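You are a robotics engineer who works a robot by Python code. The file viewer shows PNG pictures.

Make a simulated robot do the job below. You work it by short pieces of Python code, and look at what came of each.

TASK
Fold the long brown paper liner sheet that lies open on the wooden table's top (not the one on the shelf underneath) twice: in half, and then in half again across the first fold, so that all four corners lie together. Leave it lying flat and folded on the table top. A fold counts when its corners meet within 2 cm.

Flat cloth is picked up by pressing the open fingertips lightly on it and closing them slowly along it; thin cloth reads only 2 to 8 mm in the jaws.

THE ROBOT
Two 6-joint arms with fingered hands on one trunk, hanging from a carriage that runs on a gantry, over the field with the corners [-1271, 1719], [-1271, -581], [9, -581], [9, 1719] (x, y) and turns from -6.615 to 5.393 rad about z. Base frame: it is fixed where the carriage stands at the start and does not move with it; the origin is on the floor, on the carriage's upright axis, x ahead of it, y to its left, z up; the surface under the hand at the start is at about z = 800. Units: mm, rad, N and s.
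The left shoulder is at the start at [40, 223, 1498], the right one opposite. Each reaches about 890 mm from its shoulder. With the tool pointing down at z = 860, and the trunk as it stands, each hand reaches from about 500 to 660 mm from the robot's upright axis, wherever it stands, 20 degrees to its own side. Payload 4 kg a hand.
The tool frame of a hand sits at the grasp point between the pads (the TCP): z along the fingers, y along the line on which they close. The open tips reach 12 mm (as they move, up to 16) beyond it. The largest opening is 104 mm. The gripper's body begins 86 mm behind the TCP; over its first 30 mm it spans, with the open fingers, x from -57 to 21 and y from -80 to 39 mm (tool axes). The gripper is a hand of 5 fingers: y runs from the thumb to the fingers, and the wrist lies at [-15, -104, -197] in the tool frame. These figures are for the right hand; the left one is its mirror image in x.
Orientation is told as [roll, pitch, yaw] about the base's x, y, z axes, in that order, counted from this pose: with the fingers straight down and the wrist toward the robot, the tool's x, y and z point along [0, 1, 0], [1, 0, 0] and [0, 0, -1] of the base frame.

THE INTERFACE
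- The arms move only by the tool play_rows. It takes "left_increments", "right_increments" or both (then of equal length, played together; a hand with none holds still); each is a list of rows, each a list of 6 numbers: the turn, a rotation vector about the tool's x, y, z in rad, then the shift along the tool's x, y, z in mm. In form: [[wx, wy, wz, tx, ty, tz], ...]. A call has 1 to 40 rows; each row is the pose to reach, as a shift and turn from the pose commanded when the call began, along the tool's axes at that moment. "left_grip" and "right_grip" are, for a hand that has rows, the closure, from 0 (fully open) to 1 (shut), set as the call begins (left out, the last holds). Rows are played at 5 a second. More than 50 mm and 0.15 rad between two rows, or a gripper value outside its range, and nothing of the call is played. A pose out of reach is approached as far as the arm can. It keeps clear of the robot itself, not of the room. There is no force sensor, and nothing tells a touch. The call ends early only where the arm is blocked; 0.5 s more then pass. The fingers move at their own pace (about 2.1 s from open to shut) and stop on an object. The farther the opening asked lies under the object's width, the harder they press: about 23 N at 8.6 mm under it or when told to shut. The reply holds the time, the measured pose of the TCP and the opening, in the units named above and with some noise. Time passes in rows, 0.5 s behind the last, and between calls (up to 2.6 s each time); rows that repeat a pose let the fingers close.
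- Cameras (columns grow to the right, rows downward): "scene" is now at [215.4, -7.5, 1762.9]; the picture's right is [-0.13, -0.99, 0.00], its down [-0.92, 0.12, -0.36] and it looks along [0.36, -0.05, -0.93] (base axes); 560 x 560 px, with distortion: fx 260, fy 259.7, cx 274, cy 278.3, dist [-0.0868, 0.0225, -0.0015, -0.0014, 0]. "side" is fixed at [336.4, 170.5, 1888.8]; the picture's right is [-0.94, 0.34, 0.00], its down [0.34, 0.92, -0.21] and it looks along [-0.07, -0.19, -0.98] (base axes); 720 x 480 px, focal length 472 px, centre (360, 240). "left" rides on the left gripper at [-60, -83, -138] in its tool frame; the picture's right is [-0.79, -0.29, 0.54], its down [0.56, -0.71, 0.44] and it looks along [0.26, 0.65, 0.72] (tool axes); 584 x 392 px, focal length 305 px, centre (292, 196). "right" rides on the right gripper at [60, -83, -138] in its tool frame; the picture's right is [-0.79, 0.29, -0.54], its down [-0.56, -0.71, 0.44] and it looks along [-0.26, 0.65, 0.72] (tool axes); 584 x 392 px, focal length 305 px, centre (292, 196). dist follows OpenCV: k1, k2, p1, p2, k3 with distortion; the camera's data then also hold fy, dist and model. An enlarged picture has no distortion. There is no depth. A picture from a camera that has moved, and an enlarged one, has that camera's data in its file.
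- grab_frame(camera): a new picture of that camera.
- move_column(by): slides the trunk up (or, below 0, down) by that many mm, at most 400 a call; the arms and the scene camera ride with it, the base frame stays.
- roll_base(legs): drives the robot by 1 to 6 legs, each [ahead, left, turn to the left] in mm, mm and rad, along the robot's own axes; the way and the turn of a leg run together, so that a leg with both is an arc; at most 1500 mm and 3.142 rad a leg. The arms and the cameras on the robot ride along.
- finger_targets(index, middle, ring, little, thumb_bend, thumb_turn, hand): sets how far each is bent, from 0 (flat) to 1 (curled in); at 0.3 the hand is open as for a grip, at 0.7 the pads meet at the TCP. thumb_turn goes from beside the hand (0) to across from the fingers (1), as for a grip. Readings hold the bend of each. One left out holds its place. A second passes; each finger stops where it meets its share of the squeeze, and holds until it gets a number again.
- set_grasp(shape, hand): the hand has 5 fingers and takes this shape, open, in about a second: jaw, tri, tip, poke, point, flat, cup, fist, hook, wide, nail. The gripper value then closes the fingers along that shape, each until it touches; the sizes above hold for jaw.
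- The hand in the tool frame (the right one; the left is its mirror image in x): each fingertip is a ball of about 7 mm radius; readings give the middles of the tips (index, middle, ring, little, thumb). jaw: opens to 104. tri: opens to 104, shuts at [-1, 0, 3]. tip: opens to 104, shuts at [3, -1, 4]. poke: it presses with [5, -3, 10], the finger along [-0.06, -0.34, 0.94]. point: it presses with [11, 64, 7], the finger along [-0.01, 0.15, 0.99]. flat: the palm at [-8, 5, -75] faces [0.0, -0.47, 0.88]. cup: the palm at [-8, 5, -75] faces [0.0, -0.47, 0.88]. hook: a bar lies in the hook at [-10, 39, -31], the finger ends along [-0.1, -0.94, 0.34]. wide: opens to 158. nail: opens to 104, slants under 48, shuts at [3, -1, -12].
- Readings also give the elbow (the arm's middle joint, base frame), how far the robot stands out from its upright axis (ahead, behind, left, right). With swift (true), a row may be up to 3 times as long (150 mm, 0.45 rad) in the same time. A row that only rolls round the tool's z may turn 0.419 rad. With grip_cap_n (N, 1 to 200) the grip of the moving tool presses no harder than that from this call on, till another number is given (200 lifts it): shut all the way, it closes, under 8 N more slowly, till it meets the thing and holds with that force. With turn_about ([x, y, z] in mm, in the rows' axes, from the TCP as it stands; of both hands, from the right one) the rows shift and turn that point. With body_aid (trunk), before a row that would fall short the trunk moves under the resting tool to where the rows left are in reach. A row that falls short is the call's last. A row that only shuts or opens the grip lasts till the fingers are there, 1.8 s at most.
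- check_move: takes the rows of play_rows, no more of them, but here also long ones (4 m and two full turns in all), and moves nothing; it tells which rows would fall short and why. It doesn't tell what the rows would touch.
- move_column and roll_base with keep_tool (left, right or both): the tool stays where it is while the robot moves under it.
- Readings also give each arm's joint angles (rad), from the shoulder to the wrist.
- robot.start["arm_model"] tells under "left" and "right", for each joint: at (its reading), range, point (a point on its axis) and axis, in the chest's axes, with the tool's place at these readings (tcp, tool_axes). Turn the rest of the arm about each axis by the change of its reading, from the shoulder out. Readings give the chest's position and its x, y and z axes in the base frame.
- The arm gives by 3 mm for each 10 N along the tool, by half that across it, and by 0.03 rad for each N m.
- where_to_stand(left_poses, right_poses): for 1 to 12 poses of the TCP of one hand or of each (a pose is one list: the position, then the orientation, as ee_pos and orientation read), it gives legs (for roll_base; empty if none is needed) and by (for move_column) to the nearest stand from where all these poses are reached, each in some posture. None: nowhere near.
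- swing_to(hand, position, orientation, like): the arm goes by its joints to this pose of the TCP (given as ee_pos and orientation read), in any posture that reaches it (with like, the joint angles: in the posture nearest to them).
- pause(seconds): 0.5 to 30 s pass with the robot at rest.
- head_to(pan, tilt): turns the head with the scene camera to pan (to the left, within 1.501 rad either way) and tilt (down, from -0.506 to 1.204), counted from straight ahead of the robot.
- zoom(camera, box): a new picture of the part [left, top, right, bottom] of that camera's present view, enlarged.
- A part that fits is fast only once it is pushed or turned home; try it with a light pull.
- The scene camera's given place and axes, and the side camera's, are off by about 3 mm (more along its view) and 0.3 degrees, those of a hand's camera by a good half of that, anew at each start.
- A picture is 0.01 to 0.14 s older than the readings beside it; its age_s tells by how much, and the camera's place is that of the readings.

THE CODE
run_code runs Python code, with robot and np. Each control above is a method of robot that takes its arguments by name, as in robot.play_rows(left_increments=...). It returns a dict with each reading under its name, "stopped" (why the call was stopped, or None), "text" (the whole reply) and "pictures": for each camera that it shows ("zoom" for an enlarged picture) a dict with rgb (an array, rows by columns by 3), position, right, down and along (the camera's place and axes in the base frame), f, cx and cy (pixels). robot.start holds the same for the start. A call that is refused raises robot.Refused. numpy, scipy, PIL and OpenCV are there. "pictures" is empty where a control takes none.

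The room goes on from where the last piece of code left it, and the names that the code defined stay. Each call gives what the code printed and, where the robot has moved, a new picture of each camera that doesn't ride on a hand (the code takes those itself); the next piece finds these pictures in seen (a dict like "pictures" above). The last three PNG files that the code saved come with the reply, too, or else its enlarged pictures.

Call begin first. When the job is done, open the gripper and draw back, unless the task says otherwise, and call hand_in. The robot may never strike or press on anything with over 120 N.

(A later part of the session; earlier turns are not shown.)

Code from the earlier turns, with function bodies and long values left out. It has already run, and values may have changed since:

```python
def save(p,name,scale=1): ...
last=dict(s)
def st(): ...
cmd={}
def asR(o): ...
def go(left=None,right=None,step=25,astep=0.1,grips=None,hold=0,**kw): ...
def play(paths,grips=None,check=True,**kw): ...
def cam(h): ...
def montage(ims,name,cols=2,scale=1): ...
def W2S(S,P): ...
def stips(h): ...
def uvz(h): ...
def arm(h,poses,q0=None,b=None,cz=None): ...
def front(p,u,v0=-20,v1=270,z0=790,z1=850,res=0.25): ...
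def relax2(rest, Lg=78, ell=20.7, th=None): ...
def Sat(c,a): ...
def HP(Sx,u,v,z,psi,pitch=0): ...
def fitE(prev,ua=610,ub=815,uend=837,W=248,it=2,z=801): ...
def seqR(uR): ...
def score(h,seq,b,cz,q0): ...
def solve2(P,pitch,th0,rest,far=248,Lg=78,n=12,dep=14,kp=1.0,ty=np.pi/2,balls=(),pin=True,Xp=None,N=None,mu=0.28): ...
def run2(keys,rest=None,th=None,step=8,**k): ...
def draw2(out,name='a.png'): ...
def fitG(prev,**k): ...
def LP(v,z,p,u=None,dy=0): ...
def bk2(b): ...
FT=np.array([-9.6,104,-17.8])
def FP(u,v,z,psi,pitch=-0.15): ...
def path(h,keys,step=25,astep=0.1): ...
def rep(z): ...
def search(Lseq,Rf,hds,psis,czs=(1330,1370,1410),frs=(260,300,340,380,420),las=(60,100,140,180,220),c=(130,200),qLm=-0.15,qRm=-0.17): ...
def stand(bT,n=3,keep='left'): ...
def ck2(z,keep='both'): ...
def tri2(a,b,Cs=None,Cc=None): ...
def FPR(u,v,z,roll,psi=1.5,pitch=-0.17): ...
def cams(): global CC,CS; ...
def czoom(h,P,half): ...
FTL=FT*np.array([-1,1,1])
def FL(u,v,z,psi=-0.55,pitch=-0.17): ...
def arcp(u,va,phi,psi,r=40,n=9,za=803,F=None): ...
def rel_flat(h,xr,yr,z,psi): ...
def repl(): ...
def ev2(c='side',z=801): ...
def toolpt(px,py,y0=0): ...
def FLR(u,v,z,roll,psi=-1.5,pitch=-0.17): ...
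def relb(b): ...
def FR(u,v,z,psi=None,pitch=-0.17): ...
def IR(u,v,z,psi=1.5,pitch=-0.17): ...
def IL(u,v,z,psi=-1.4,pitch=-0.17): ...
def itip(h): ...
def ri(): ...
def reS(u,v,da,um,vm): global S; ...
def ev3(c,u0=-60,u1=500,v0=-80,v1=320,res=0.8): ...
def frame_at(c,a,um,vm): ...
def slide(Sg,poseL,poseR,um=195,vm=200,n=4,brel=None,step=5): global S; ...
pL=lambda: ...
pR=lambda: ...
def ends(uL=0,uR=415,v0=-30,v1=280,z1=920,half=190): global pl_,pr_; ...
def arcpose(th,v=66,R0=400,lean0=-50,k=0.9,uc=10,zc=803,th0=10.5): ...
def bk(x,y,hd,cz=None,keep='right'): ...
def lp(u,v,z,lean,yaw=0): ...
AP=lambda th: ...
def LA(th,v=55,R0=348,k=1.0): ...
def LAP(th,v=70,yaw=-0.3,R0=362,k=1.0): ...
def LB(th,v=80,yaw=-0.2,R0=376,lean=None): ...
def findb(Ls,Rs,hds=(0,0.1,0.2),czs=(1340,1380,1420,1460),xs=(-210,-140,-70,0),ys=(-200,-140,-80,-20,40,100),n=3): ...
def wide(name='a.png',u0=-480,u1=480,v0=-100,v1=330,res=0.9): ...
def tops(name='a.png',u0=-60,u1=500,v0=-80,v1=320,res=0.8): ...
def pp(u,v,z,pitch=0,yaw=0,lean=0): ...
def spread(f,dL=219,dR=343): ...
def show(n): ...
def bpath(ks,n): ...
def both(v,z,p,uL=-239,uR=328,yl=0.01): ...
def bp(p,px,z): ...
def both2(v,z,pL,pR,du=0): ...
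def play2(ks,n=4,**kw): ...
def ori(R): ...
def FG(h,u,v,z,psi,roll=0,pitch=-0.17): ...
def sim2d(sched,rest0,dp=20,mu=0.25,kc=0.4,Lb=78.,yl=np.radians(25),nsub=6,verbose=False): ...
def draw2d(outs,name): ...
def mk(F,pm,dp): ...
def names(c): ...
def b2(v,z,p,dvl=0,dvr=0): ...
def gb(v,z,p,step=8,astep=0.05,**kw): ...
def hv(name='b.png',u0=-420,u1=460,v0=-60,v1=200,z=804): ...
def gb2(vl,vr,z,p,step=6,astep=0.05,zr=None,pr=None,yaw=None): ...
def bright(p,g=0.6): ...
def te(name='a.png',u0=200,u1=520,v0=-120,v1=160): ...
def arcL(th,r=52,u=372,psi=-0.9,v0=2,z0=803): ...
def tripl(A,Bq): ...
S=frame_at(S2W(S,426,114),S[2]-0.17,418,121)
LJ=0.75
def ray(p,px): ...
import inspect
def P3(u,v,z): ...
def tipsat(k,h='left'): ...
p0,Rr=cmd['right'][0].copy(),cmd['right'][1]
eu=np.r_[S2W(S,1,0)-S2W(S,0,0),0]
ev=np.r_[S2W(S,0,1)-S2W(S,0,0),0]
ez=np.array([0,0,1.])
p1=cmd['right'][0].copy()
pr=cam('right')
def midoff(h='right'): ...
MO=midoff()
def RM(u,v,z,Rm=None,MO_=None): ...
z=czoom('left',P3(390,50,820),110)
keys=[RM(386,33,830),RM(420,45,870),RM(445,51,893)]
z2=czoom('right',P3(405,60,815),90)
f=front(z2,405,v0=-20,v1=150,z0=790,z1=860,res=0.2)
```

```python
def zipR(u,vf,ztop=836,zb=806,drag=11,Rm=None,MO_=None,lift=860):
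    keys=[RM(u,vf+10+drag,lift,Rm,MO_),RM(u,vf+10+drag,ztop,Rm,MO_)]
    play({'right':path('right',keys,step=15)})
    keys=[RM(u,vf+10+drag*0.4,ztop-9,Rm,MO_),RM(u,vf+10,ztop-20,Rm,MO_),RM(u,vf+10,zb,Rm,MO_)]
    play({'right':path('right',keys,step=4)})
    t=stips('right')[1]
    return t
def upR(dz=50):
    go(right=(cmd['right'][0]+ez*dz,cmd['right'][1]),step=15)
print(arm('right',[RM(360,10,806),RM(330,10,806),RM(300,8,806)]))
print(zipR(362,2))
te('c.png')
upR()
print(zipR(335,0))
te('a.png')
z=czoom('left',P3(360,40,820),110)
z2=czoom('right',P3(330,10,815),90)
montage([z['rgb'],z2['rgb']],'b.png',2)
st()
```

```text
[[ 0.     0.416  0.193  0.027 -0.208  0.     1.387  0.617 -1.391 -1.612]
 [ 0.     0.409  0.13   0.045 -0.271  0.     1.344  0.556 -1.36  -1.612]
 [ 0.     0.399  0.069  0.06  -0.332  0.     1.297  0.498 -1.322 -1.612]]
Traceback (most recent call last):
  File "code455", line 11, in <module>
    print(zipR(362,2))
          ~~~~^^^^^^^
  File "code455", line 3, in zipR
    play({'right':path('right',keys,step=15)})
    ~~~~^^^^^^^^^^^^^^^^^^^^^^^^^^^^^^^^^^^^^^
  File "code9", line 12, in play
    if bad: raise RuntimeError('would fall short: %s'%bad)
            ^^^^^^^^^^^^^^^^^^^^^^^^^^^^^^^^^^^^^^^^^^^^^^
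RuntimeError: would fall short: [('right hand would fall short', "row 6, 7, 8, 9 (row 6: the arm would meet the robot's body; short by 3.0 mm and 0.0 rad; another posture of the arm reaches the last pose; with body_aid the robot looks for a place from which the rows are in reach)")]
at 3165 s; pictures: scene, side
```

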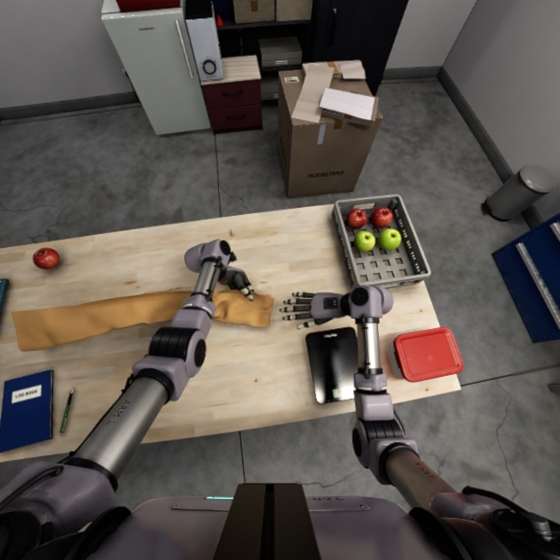

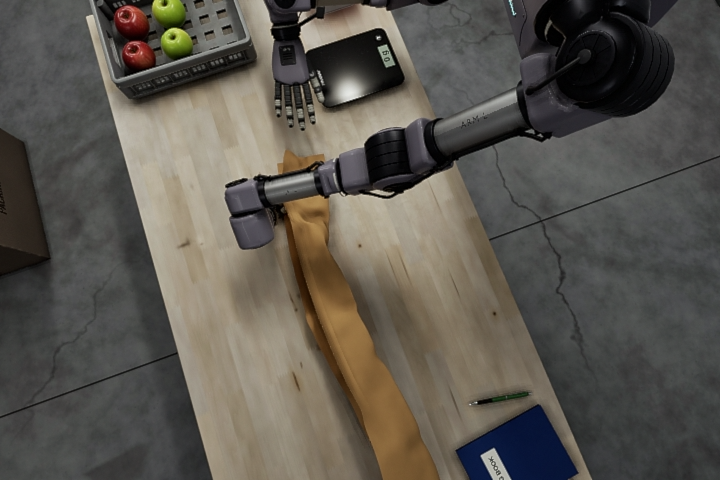

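```python
Ls=[cmd['left'],pp(337,135,835,0.85,-0.1,-LJ)]
Rs=[RM(360,10,806),RM(310,8,806),RM(310,20,860)]
res=findb(Ls,Rs,hds=(-0.3,-0.45,-0.6,-0.75),czs=(1380,1403,1430),xs=(-140,-100,-60,-20),ys=(-200,-150,-100,-50,0,50),n=6)
print(res)
```

```text
(-0.06, -0.45, 1430, -60, -50, [0.0, 0.18, 0.22, -0.18, 0.73, 1134.08, -1.25], [0.0, 0.25, 0.24, -0.16, 0.96, 1104.72, -1.48])
(-0.06, -0.6, 1430, -20, 0, [0.0, 0.29, 0.22, -0.18, 1.02, 1112.72, -1.27], [0.0, 0.17, 0.24, -0.17, 0.76, 1112.44, -1.54])
(-0.07, -0.45, 1403, -100, -50, [0.0, 0.12, 0.26, -0.14, 0.59, 1125.0, -1.26], [0.0, 0.23, 0.21, -0.19, 0.92, 1091.23, -1.5])
(-0.07, -0.45, 1403, -60, -50, [0.0, 0.25, 0.21, -0.19, 0.92, 1100.18, -1.37], [0.0, 0.31, 0.23, -0.17, 1.14, 1075.75, -1.57])
(-0.07, -0.6, 1403, -20, 0, [0.0, 0.35, 0.21, -0.19, 1.15, 1082.85, -1.36], [0.0, 0.25, 0.21, -0.18, 0.98, 1082.69, -1.64])
(-0.08, -0.3, 1380, -100, -100, [0.0, 0.15, 0.2, -0.2, 0.65, 1106.46, -1.37], [0.0, 0.39, 0.22, -0.18, 1.33, 1045.04, -1.55])
(-0.06, -0.45, 1430, -60, -50, [0.0, 0.18, 0.22, -0.18, 0.73, 1134.08, -1.25], [0.0, 0.25, 0.24, -0.16, 0.96, 1104.72, -1.48])
at 3165 s; pictures: none, as the robot has not moved
```

```python
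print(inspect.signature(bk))
for b in [(-100,-170,-0.22),(-100,-150,-0.28),(-100,-120,-0.33)]:
    print(b, arm('left',[cmd['left']],b=b,cz=1403)[0], arm('right',[RM(330,10,806)],b=b,cz=1403)[0])
Lhold=(cmd['left'][0].copy(),cmd['left'][1])
upR(40)
bk(-100,-150,-0.28,1403,'left')
st(); print(stips('left'), stips('right'))
te('a.png')
```

```text
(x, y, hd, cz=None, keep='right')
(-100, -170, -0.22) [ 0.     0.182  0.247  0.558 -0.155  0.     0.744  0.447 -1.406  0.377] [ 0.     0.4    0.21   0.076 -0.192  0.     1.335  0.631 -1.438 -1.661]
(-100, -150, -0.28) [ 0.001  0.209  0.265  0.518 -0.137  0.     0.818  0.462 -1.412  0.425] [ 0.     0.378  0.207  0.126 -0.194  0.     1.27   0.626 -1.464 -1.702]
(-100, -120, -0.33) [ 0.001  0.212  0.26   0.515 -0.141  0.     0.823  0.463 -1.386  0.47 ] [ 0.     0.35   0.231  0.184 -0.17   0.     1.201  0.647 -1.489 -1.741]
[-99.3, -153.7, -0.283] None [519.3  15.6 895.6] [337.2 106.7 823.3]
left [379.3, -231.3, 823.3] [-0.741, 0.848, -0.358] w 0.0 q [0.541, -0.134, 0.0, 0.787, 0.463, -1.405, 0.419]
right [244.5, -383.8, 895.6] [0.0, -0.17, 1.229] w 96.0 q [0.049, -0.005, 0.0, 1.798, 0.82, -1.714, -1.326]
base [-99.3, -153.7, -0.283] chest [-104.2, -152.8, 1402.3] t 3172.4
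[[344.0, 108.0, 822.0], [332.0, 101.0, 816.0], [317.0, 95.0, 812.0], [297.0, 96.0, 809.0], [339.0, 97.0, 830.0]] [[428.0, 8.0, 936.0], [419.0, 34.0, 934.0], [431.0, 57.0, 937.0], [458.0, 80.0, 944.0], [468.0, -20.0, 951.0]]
at 3172 s; pictures: scene, side, a.png
```

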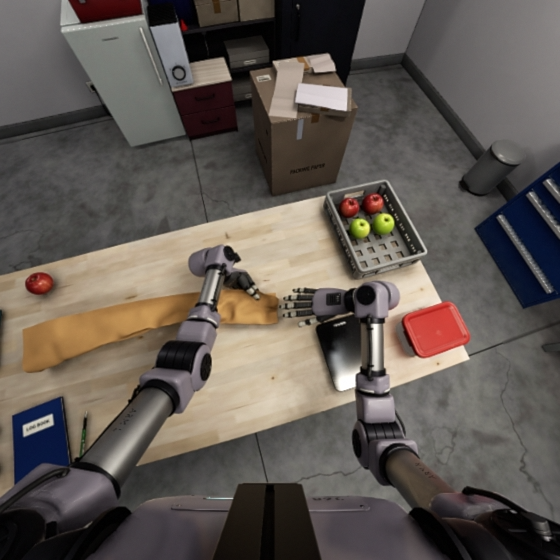

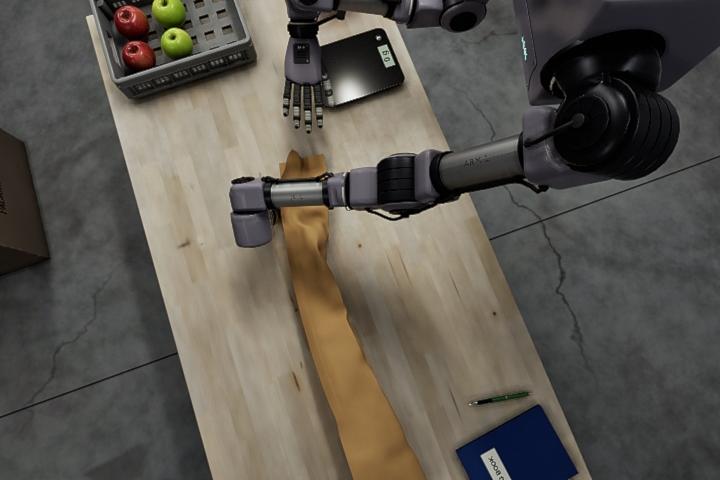

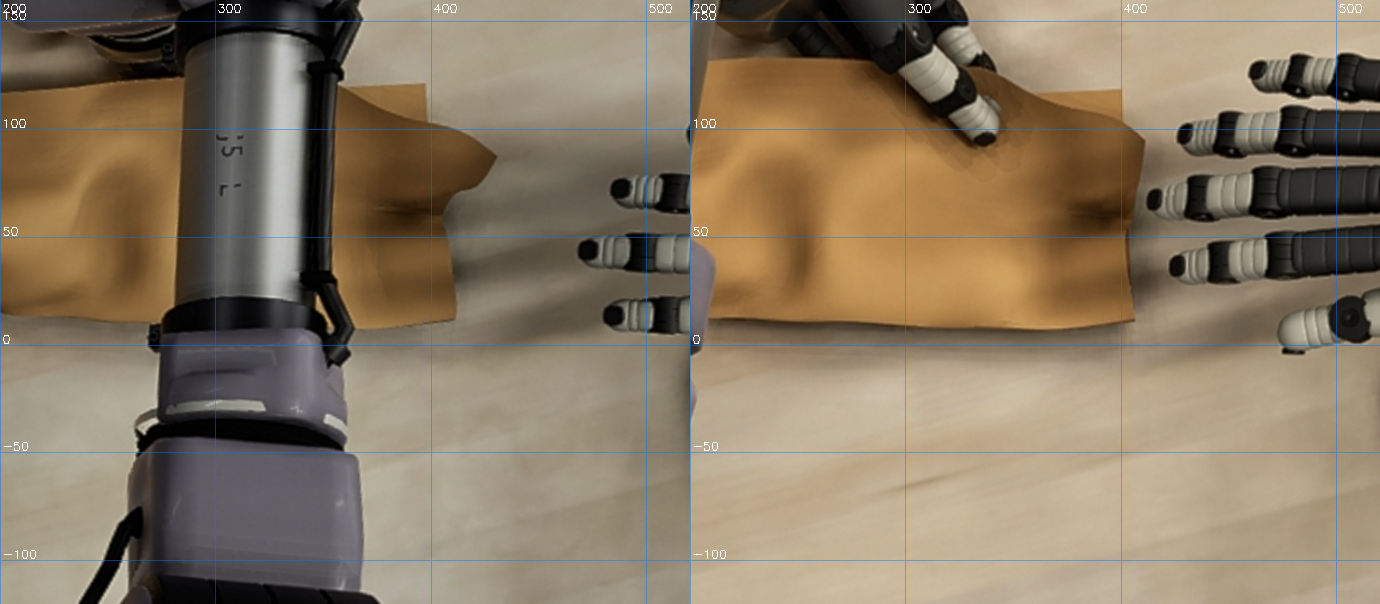

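```python
wide('c.png',u0=-520,u1=480,v0=-260,v1=180)
z=czoom('left',P3(360,60,820),120)
z2=czoom('right',P3(330,30,815),140)
montage([z['rgb'],z2['rgb']],'b.png',2)
```

```text
at 3172 s; pictures: c.png, b.png
```

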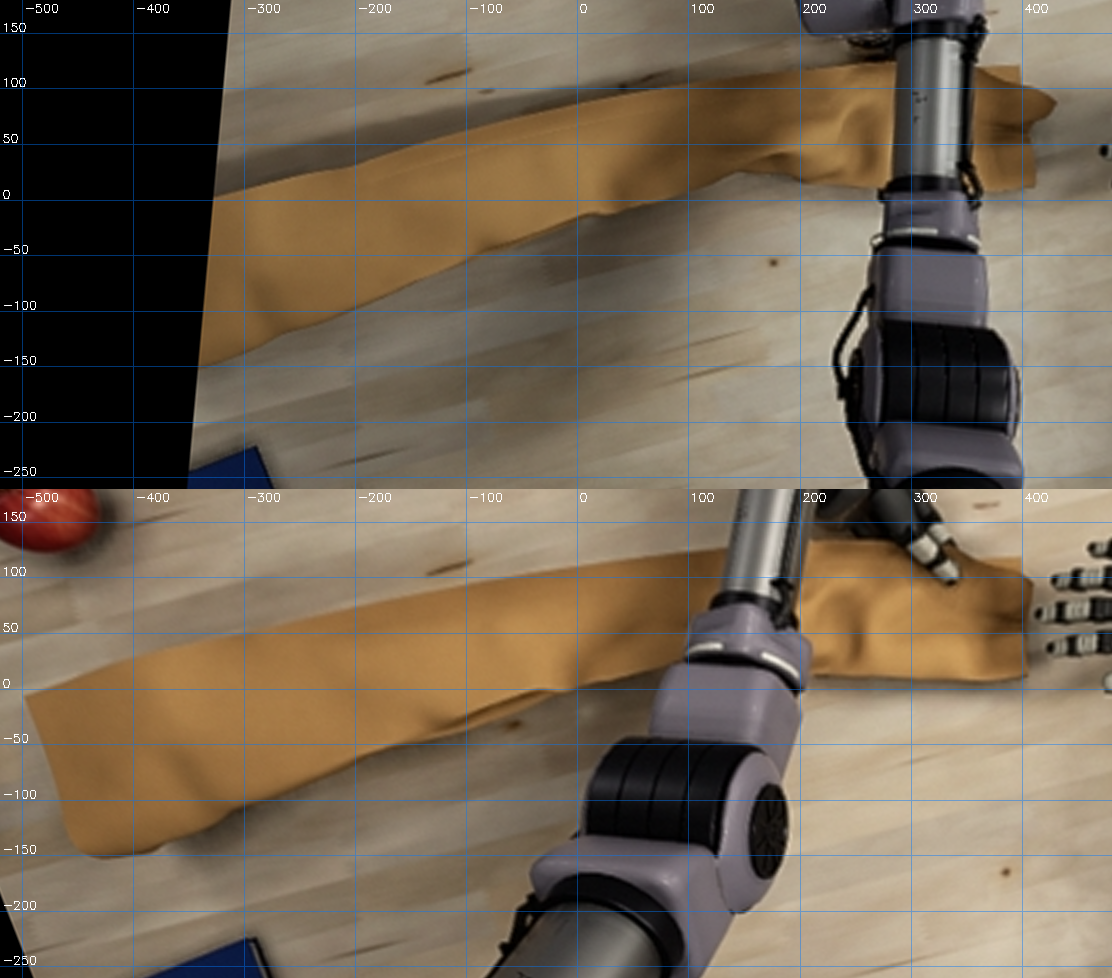

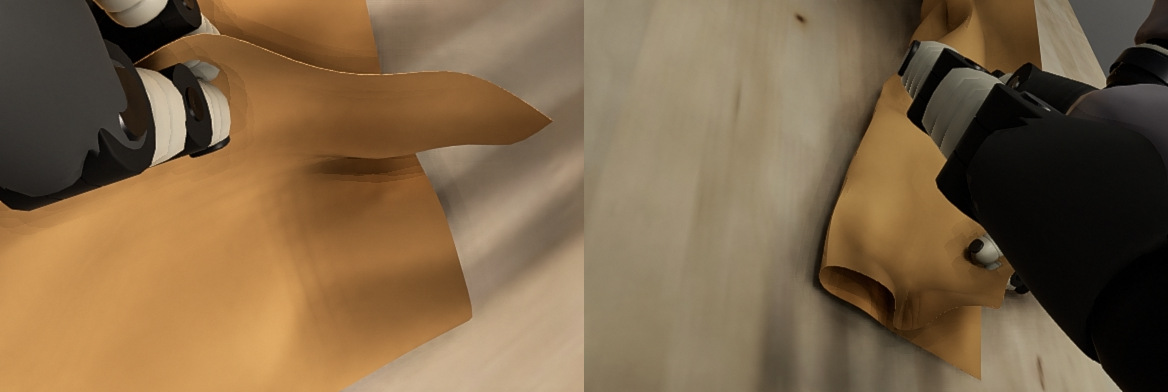

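```python
keys=[RM(420,40,900),RM(388,42,862),RM(388,42,832)]
r=play({'right':path('right',keys,step=12)})
keys=[RM(388,36,822),RM(388,33,814),RM(388,33,806)]
r=play({'right':path('right',keys,step=4)})
te('c.png')
keys=[pp(337,105,836,0.85,-0.1,-LJ),pp(328,95,836,0.85,-0.02,-LJ)]
r=play({'left':path('left',keys,step=4,astep=0.04)})
st(); print(stips('left'), stips('right'))
te('a.png')
wide('b.png',u0=-520,u1=480,v0=-260,v1=180)
```

```text
left [370.5, -219.0, 837.4] [-0.745, 0.851, -0.274] w 0.0 q [0.408, -0.124, 0.0, 1.047, 0.464, -1.485, 0.531]
right [263.8, -358.1, 769.3] [0.002, -0.173, 1.357] w 95.9 q [0.213, -0.068, 0.0, 1.182, 0.756, -1.482, -1.724]
base [-99.3, -153.7, -0.283] chest [-104.2, -152.7, 1402.3] t 3180.0
[[335.0, 97.0, 836.0], [322.0, 89.0, 829.0], [309.0, 82.0, 826.0], [288.0, 81.0, 823.0], [330.0, 85.0, 844.0]] [[400.0, 8.0, 810.0], [388.0, 33.0, 808.0], [396.0, 58.0, 810.0], [420.0, 83.0, 818.0], [444.0, -14.0, 825.0]]
at 3181 s; pictures: scene, side, c.png, a.png, b.png
```

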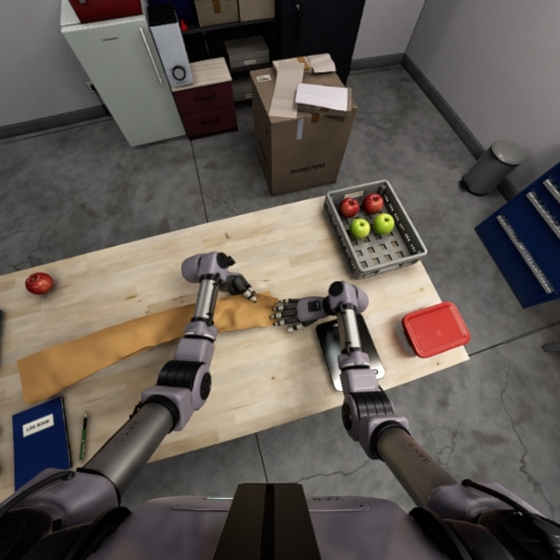

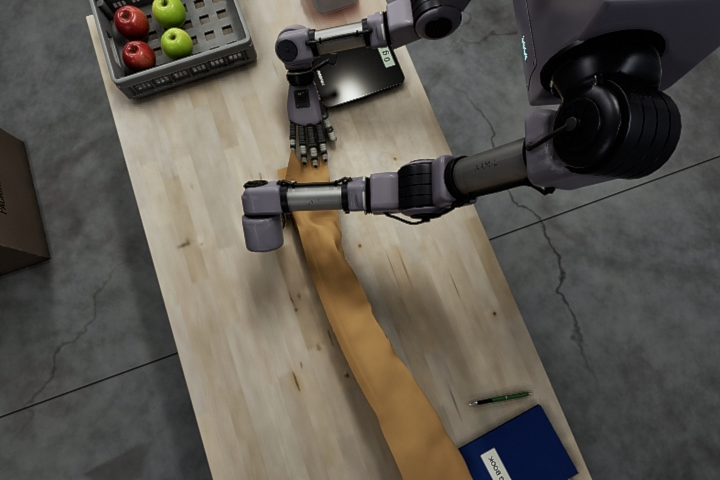

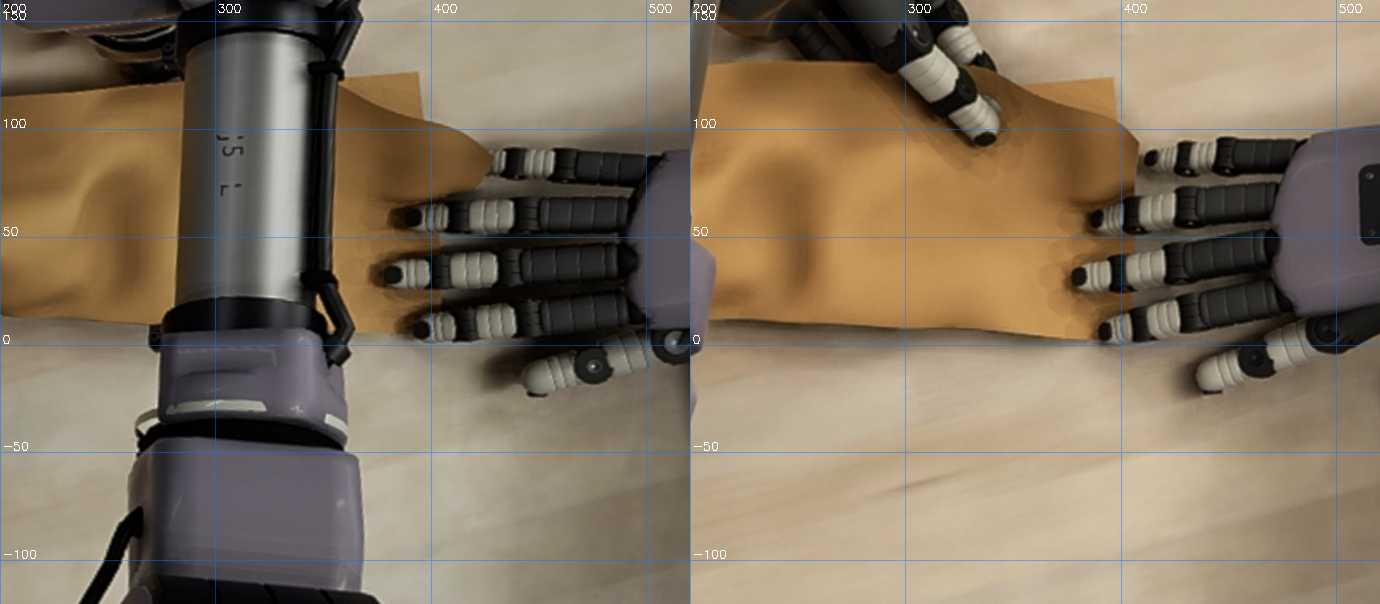

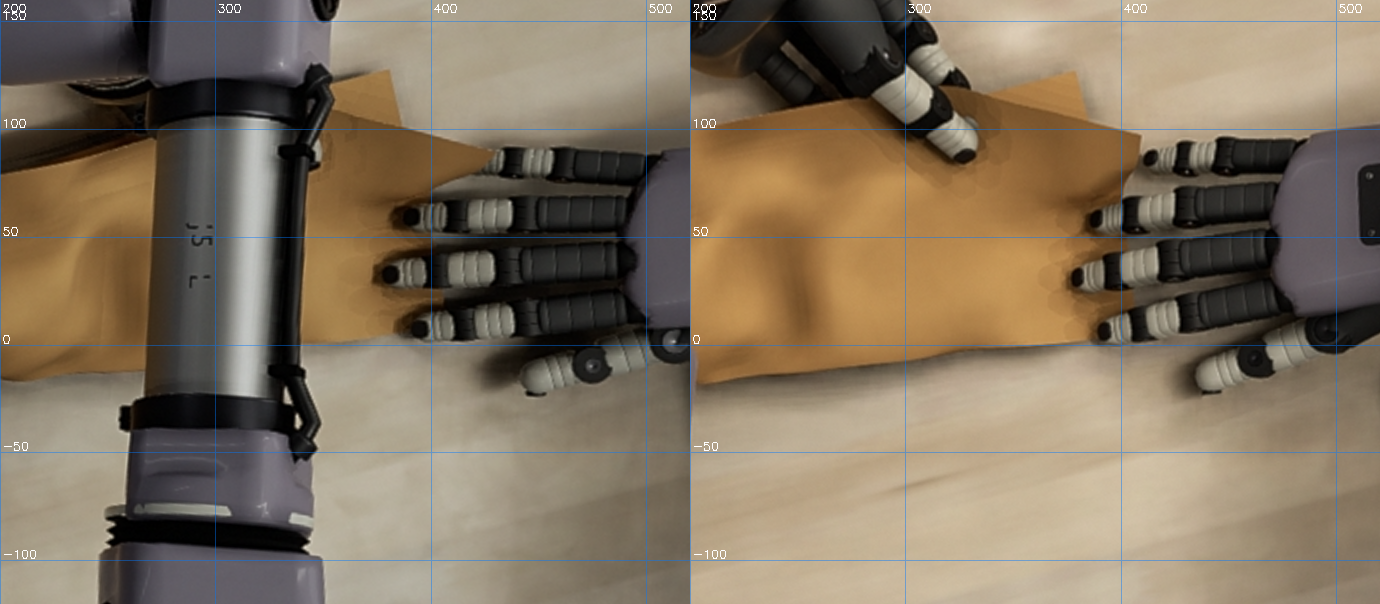

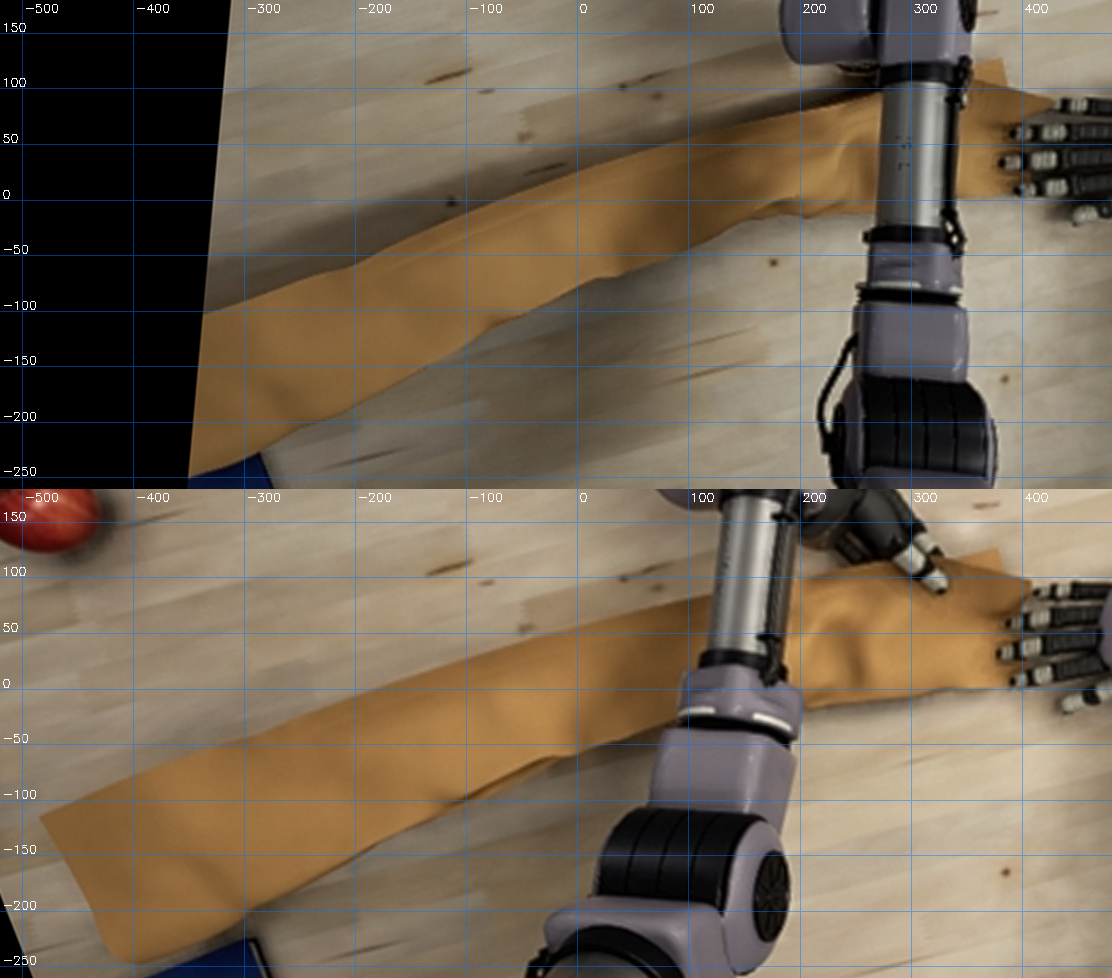

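```python
def Rmat(k):
    Rm=asR(k[1]); return Rm.as_matrix() if hasattr(Rm,'as_matrix') else Rm
def ftips(k,h):
    T=np.array(FT if h=='right' else FTL,float)
    W=k[0]+T@Rmat(k).T
    return np.array([np.r_[W2S(S,w),w[2]] for w in W])
print(np.array(FT).round(0))
print(ftips(cmd['right'],'right').round(0))
for psi in [1.2,1.6,1.8]:
    for roll in [-0.25,0,0.25]:
        print(psi,roll,ftips(FG('right',370,112,808,psi,roll),'right').round(0).tolist())
upR(55)
te('a.png')
```

```text
[-10. 104. -18.]
Traceback (most recent call last):
  File "code460", line 8, in <module>
    print(ftips(cmd['right'],'right').round(0))
          ~~~~~^^^^^^^^^^^^^^^^^^^^^^
  File "code460", line 6, in ftips
    return np.array([np.r_[W2S(S,w),w[2]] for w in W])
                           ~~~^^^^^
  File "code20", line 17, in W2S
    d=np.array(P[:2])-S[:2]; a=S[2]
               ~^^^^
IndexError: invalid index to scalar variable.
at 3181 s; pictures: none, as the robot has not moved
```

```python
upR(55)
print([k for k in last.keys()])
for k in last:
    if 'right' in k: print(k, last[k] if not isinstance(last[k],dict) else {a:b for a,b in last[k].items()})
te('a.png')
```

```text
['stopped', 'text', 'clock', 'left_ee_pos', 'left_orientation', 'left_gripper_width', 'left_shape', 'left_bend', 'left_fingertips', 'left_joint angles', 'left_elbow', 'right_ee_pos', 'right_orientation', 'right_gripper_width', 'right_shape', 'right_bend', 'right_fingertips', 'right_joint angles', 'right_elbow', 'trunk travel left (down, up)', 'robot x, y, heading', 'stands out', 'chest position', 'chest axes', 'head pan, tilt', 'pictures', 'arm_model', "left joints allow a turn about the tool's z of", 'left hand out of reach, approached as far as the arm can', "right joints allow a turn about the tool's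 z of", 'cut short', 'right hand out of reach, approached as far as the arm can']
right_ee_pos [263.0, -357.7, 825.6]
right_orientation [0.0, -0.169, 1.357]
right_gripper_width 95.9
right_shape flat
right_bend [0.0, 0.0, 0.0, 0.0, 0.7, 0.0]
right_fingertips [[14.5, 96.0, -24.4], [-10.0, 106.5, -20.2], [-34.1, 97.3, -24.8], [-58.6, 73.9, -36.4], [39.5, 56.4, -46.9]]
right_joint angles [0.152, -0.084, 0.0, 1.447, 0.731, -1.63, -1.587]
right_elbow [-39.5, -372.6, 1066.2]
right joints allow a turn about the tool's z of [0.873, -1.222]
right hand out of reach, approached as far as the arm can row 2 (row 2: joint 3 at its end (1 is at the shoulder); short by 3.0 mm and 0.052 rad)
at 3183 s; pictures: scene, side, a.png
```

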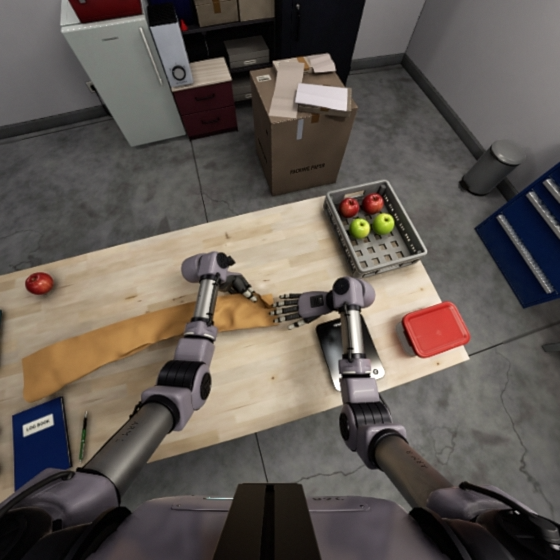

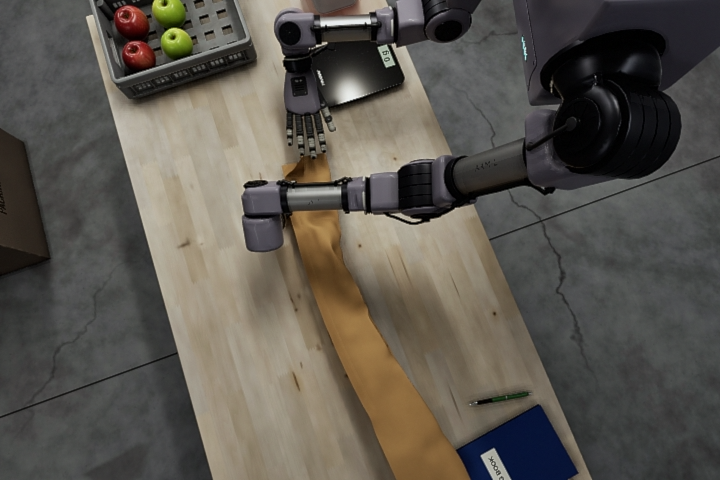

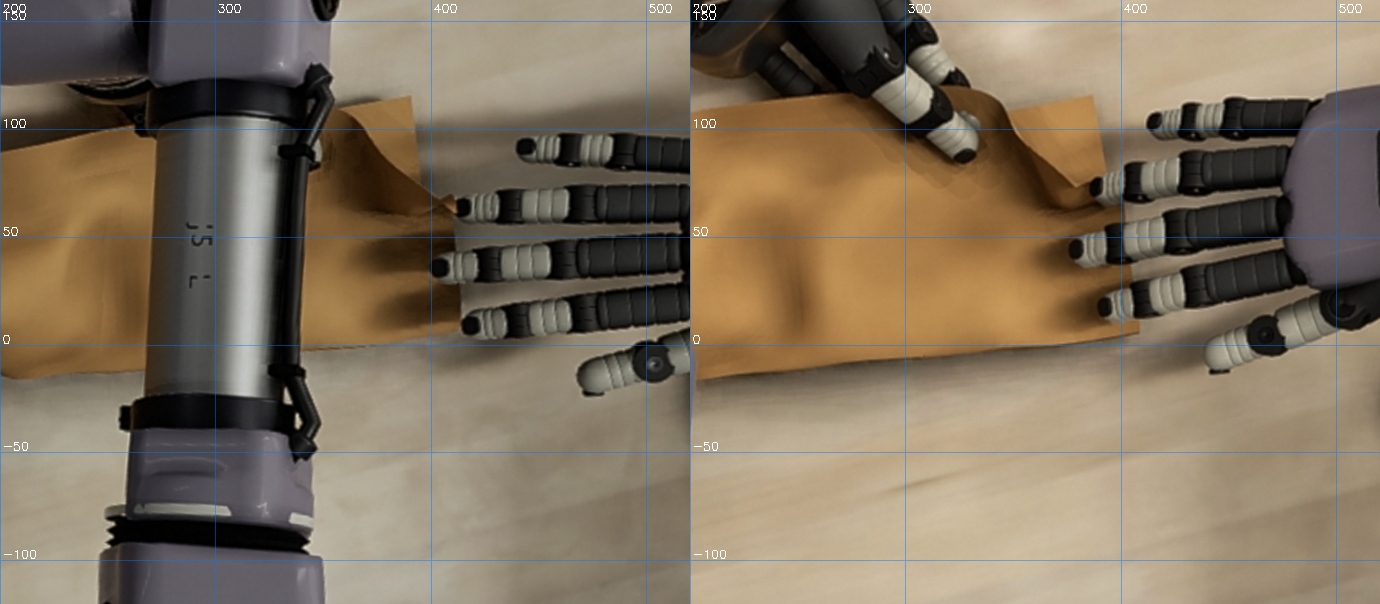

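```python
FTIP=np.array(last['right_fingertips'],float)
def ftips(k,h):
    T=FTIP.copy()
    if h=='left': T[:,0]*=-1
    W=k[0]+T@Rmat(k).T
    return np.array([np.r_[W2S(S,w),w[2]] for w in W])
r=play({'right':path('right',[RM(420,38,872),RM(450,51,893)],step=10)})
te('a.png')
z2=czoom('right',P3(395,60,825),100)
z=czoom('left',P3(380,60,830),110)
montage([z['rgb'],z2['rgb']],'b.png',2)
for psi in [1.2,1.6,1.8]:
    for roll in [-0.25,0.25]:
        print(psi,roll,ftips(FG('right',370,112,808,psi,roll),'right').round(0).tolist())
```

```text
1.2 -0.25 [[369.0, 86.0, 807.0], [368.0, 112.0, 811.0], [385.0, 130.0, 820.0], [417.0, 141.0, 833.0], [399.0, 44.0, 816.0]]
1.2 0.25 [[370.0, 88.0, 819.0], [368.0, 114.0, 811.0], [386.0, 133.0, 808.0], [419.0, 147.0, 809.0], [403.0, 54.0, 840.0]]
1.6 -0.25 [[380.0, 88.0, 807.0], [368.0, 112.0, 811.0], [377.0, 135.0, 820.0], [402.0, 157.0, 833.0], [423.0, 61.0, 816.0]]
1.6 0.25 [[380.0, 90.0, 819.0], [368.0, 113.0, 811.0], [377.0, 137.0, 808.0], [401.0, 164.0, 809.0], [423.0, 71.0, 840.0]]
1.8 -0.25 [[384.0, 90.0, 807.0], [368.0, 111.0, 811.0], [373.0, 135.0, 820.0], [392.0, 163.0, 833.0], [432.0, 72.0, 816.0]]
1.8 0.25 [[384.0, 93.0, 819.0], [368.0, 113.0, 811.0], [372.0, 138.0, 808.0], [390.0, 169.0, 809.0], [430.0, 82.0, 840.0]]
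at 3185 s; pictures: scene, side, a.png, b.png
```

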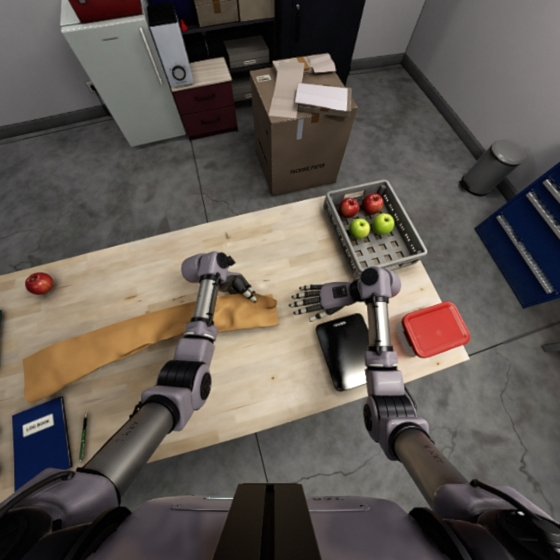

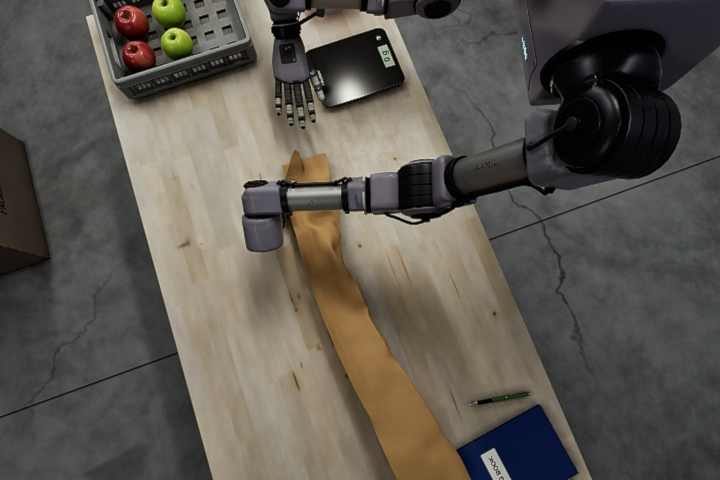

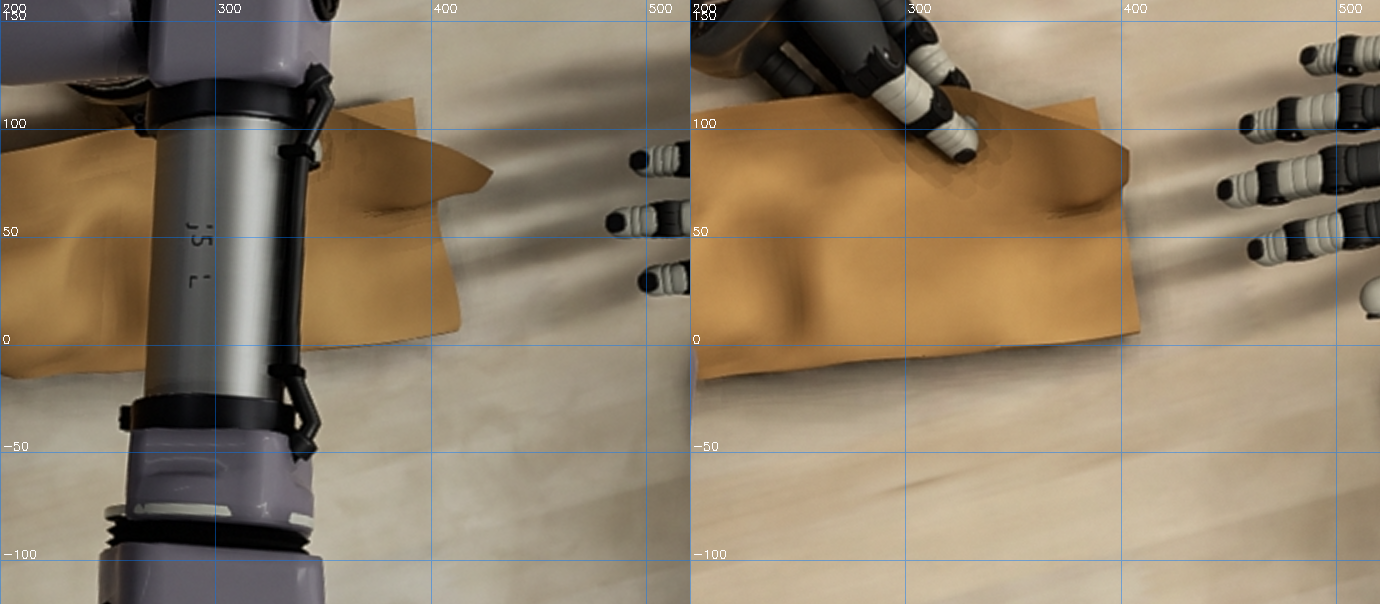

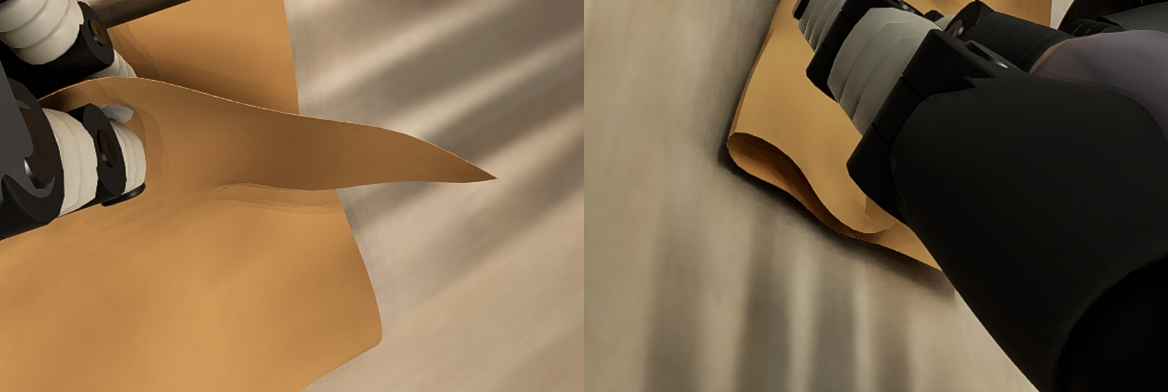

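```python
def FI(h,fi,u,v,z,psi,roll=0,pitch=-0.17):
    k=FG(h,u,v,z,psi,roll,pitch); t=ftips(k,h)[fi]
    return (k[0]+eu*(u-t[0])+ev*(v-t[1])+ez*(z-t[2]),k[1])
ks=[FI('right',0,440,115,880,1.75,-0.2),FI('right',0,425,112,832,1.75,-0.2),FI('right',0,377,103,828,1.75,-0.2),FI('right',0,377,103,805,1.75,-0.2)]
print(arm('right',ks)); print(ftips(ks[-1],'right').round(0))
r=play({'right':path('right',ks,step=10)})
print(stips('right'))
te('c.png')
r=play({'right':path('right',[FI('right',0,387,104,805,1.75,-0.2)],step=3)})
print(stips('right'))
te('a.png')
wide('b.png',u0=-520,u1=480,v0=-260,v1=180)
```

```text
[[ 0.     0.248  0.402  0.518  0.     0.     0.981  0.835 -1.535 -1.907]
 [ 0.     0.119  0.379  0.622 -0.023  0.     0.637  0.84  -1.362 -2.076]
 [ 0.001  0.154  0.297  0.567 -0.104  0.     0.713  0.773 -1.332 -2.017]
 [ 0.026  0.091  0.232  0.76  -0.092  0.     0.266  0.855 -1.156 -2.21 ]]
[[377. 103. 805.]
 [362. 125. 808.]
 [367. 150. 815.]
 [388. 176. 827.]
 [424.  84. 815.]]
Traceback (most recent call last):
  File "code463", line 6, in <module>
    r=play({'right':path('right',ks,step=10)})
  File "code9", line 12, in play
    if bad: raise RuntimeError('would fall short: %s'%bad)
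            ^^^^^^^^^^^^^^^^^^^^^^^^^^^^^^^^^^^^^^^^^^^^^^
RuntimeError: would fall short: [('right hand would fall short', 'row 26 (row 26: the arm is stretched; short by 8.0 mm and 0.0 rad; the last pose is in reach with the trunk moved by -100.0 mm; with body_aid the robot looks for a place from which the rows are in reach)')]
at 3185 s; pictures: scene, side
```

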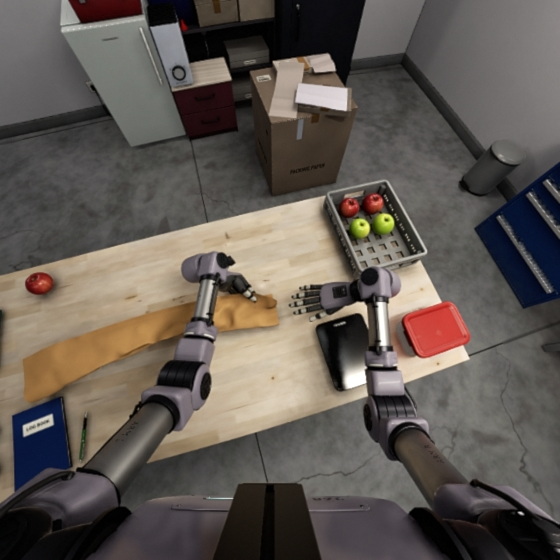

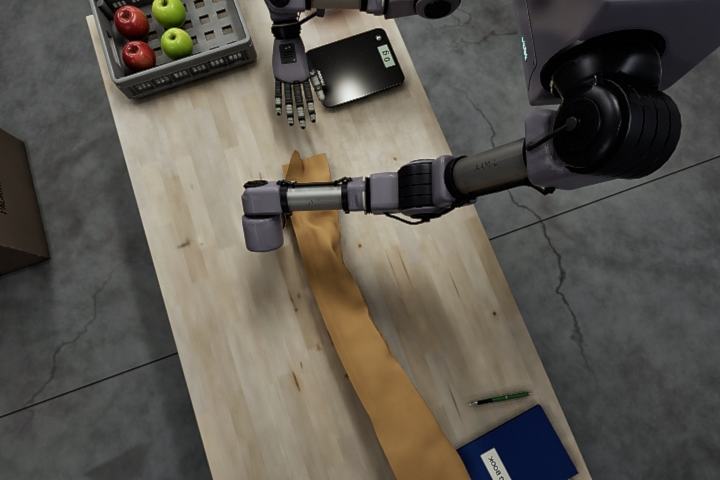

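```python
ps,ro,pi_=1.58,-0.15,-0.05
ks=[FI('right',0,440,115,880,ps,ro,pi_),FI('right',0,425,112,832,ps,ro,pi_),FI('right',0,377,104,828,ps,ro,pi_),FI('right',0,377,104,805,ps,ro,pi_)]
print(arm('right',ks)); print(ftips(ks[-1],'right').round(0))
r=play({'right':path('right',ks,step=10)})
print(stips('right'))
te('c.png')
r=play({'right':path('right',[FI('right',0,387,105,805,ps,ro,pi_)],step=3)})
print(stips('right'))
te('a.png')
wide('b.png',u0=-520,u1=480,v0=-260,v1=180)
```

```text
[[ 0.     0.38   0.36   0.36  -0.041  0.     1.289  0.661 -1.529 -1.632]
 [ 0.     0.312  0.336  0.387 -0.065  0.     1.093  0.65  -1.388 -1.728]
 [ 0.     0.325  0.242  0.362 -0.16   0.     1.1    0.559 -1.351 -1.704]
 [ 0.     0.276  0.252  0.396 -0.15   0.     0.974  0.584 -1.273 -1.756]]
[[377. 104. 805.]
 [366. 129. 805.]
 [375. 152. 813.]
 [399. 175. 827.]
 [418.  77. 822.]]
[[375.0, 104.0, 807.0], [364.0, 130.0, 805.0], [374.0, 152.0, 814.0], [398.0, 175.0, 827.0], [417.0, 77.0, 822.0]]
[[386.0, 105.0, 807.0], [375.0, 130.0, 805.0], [384.0, 153.0, 814.0], [408.0, 176.0, 828.0], [427.0, 78.0, 822.0]]
at 3194 s; pictures: scene, side, c.png, a.png, b.png
```

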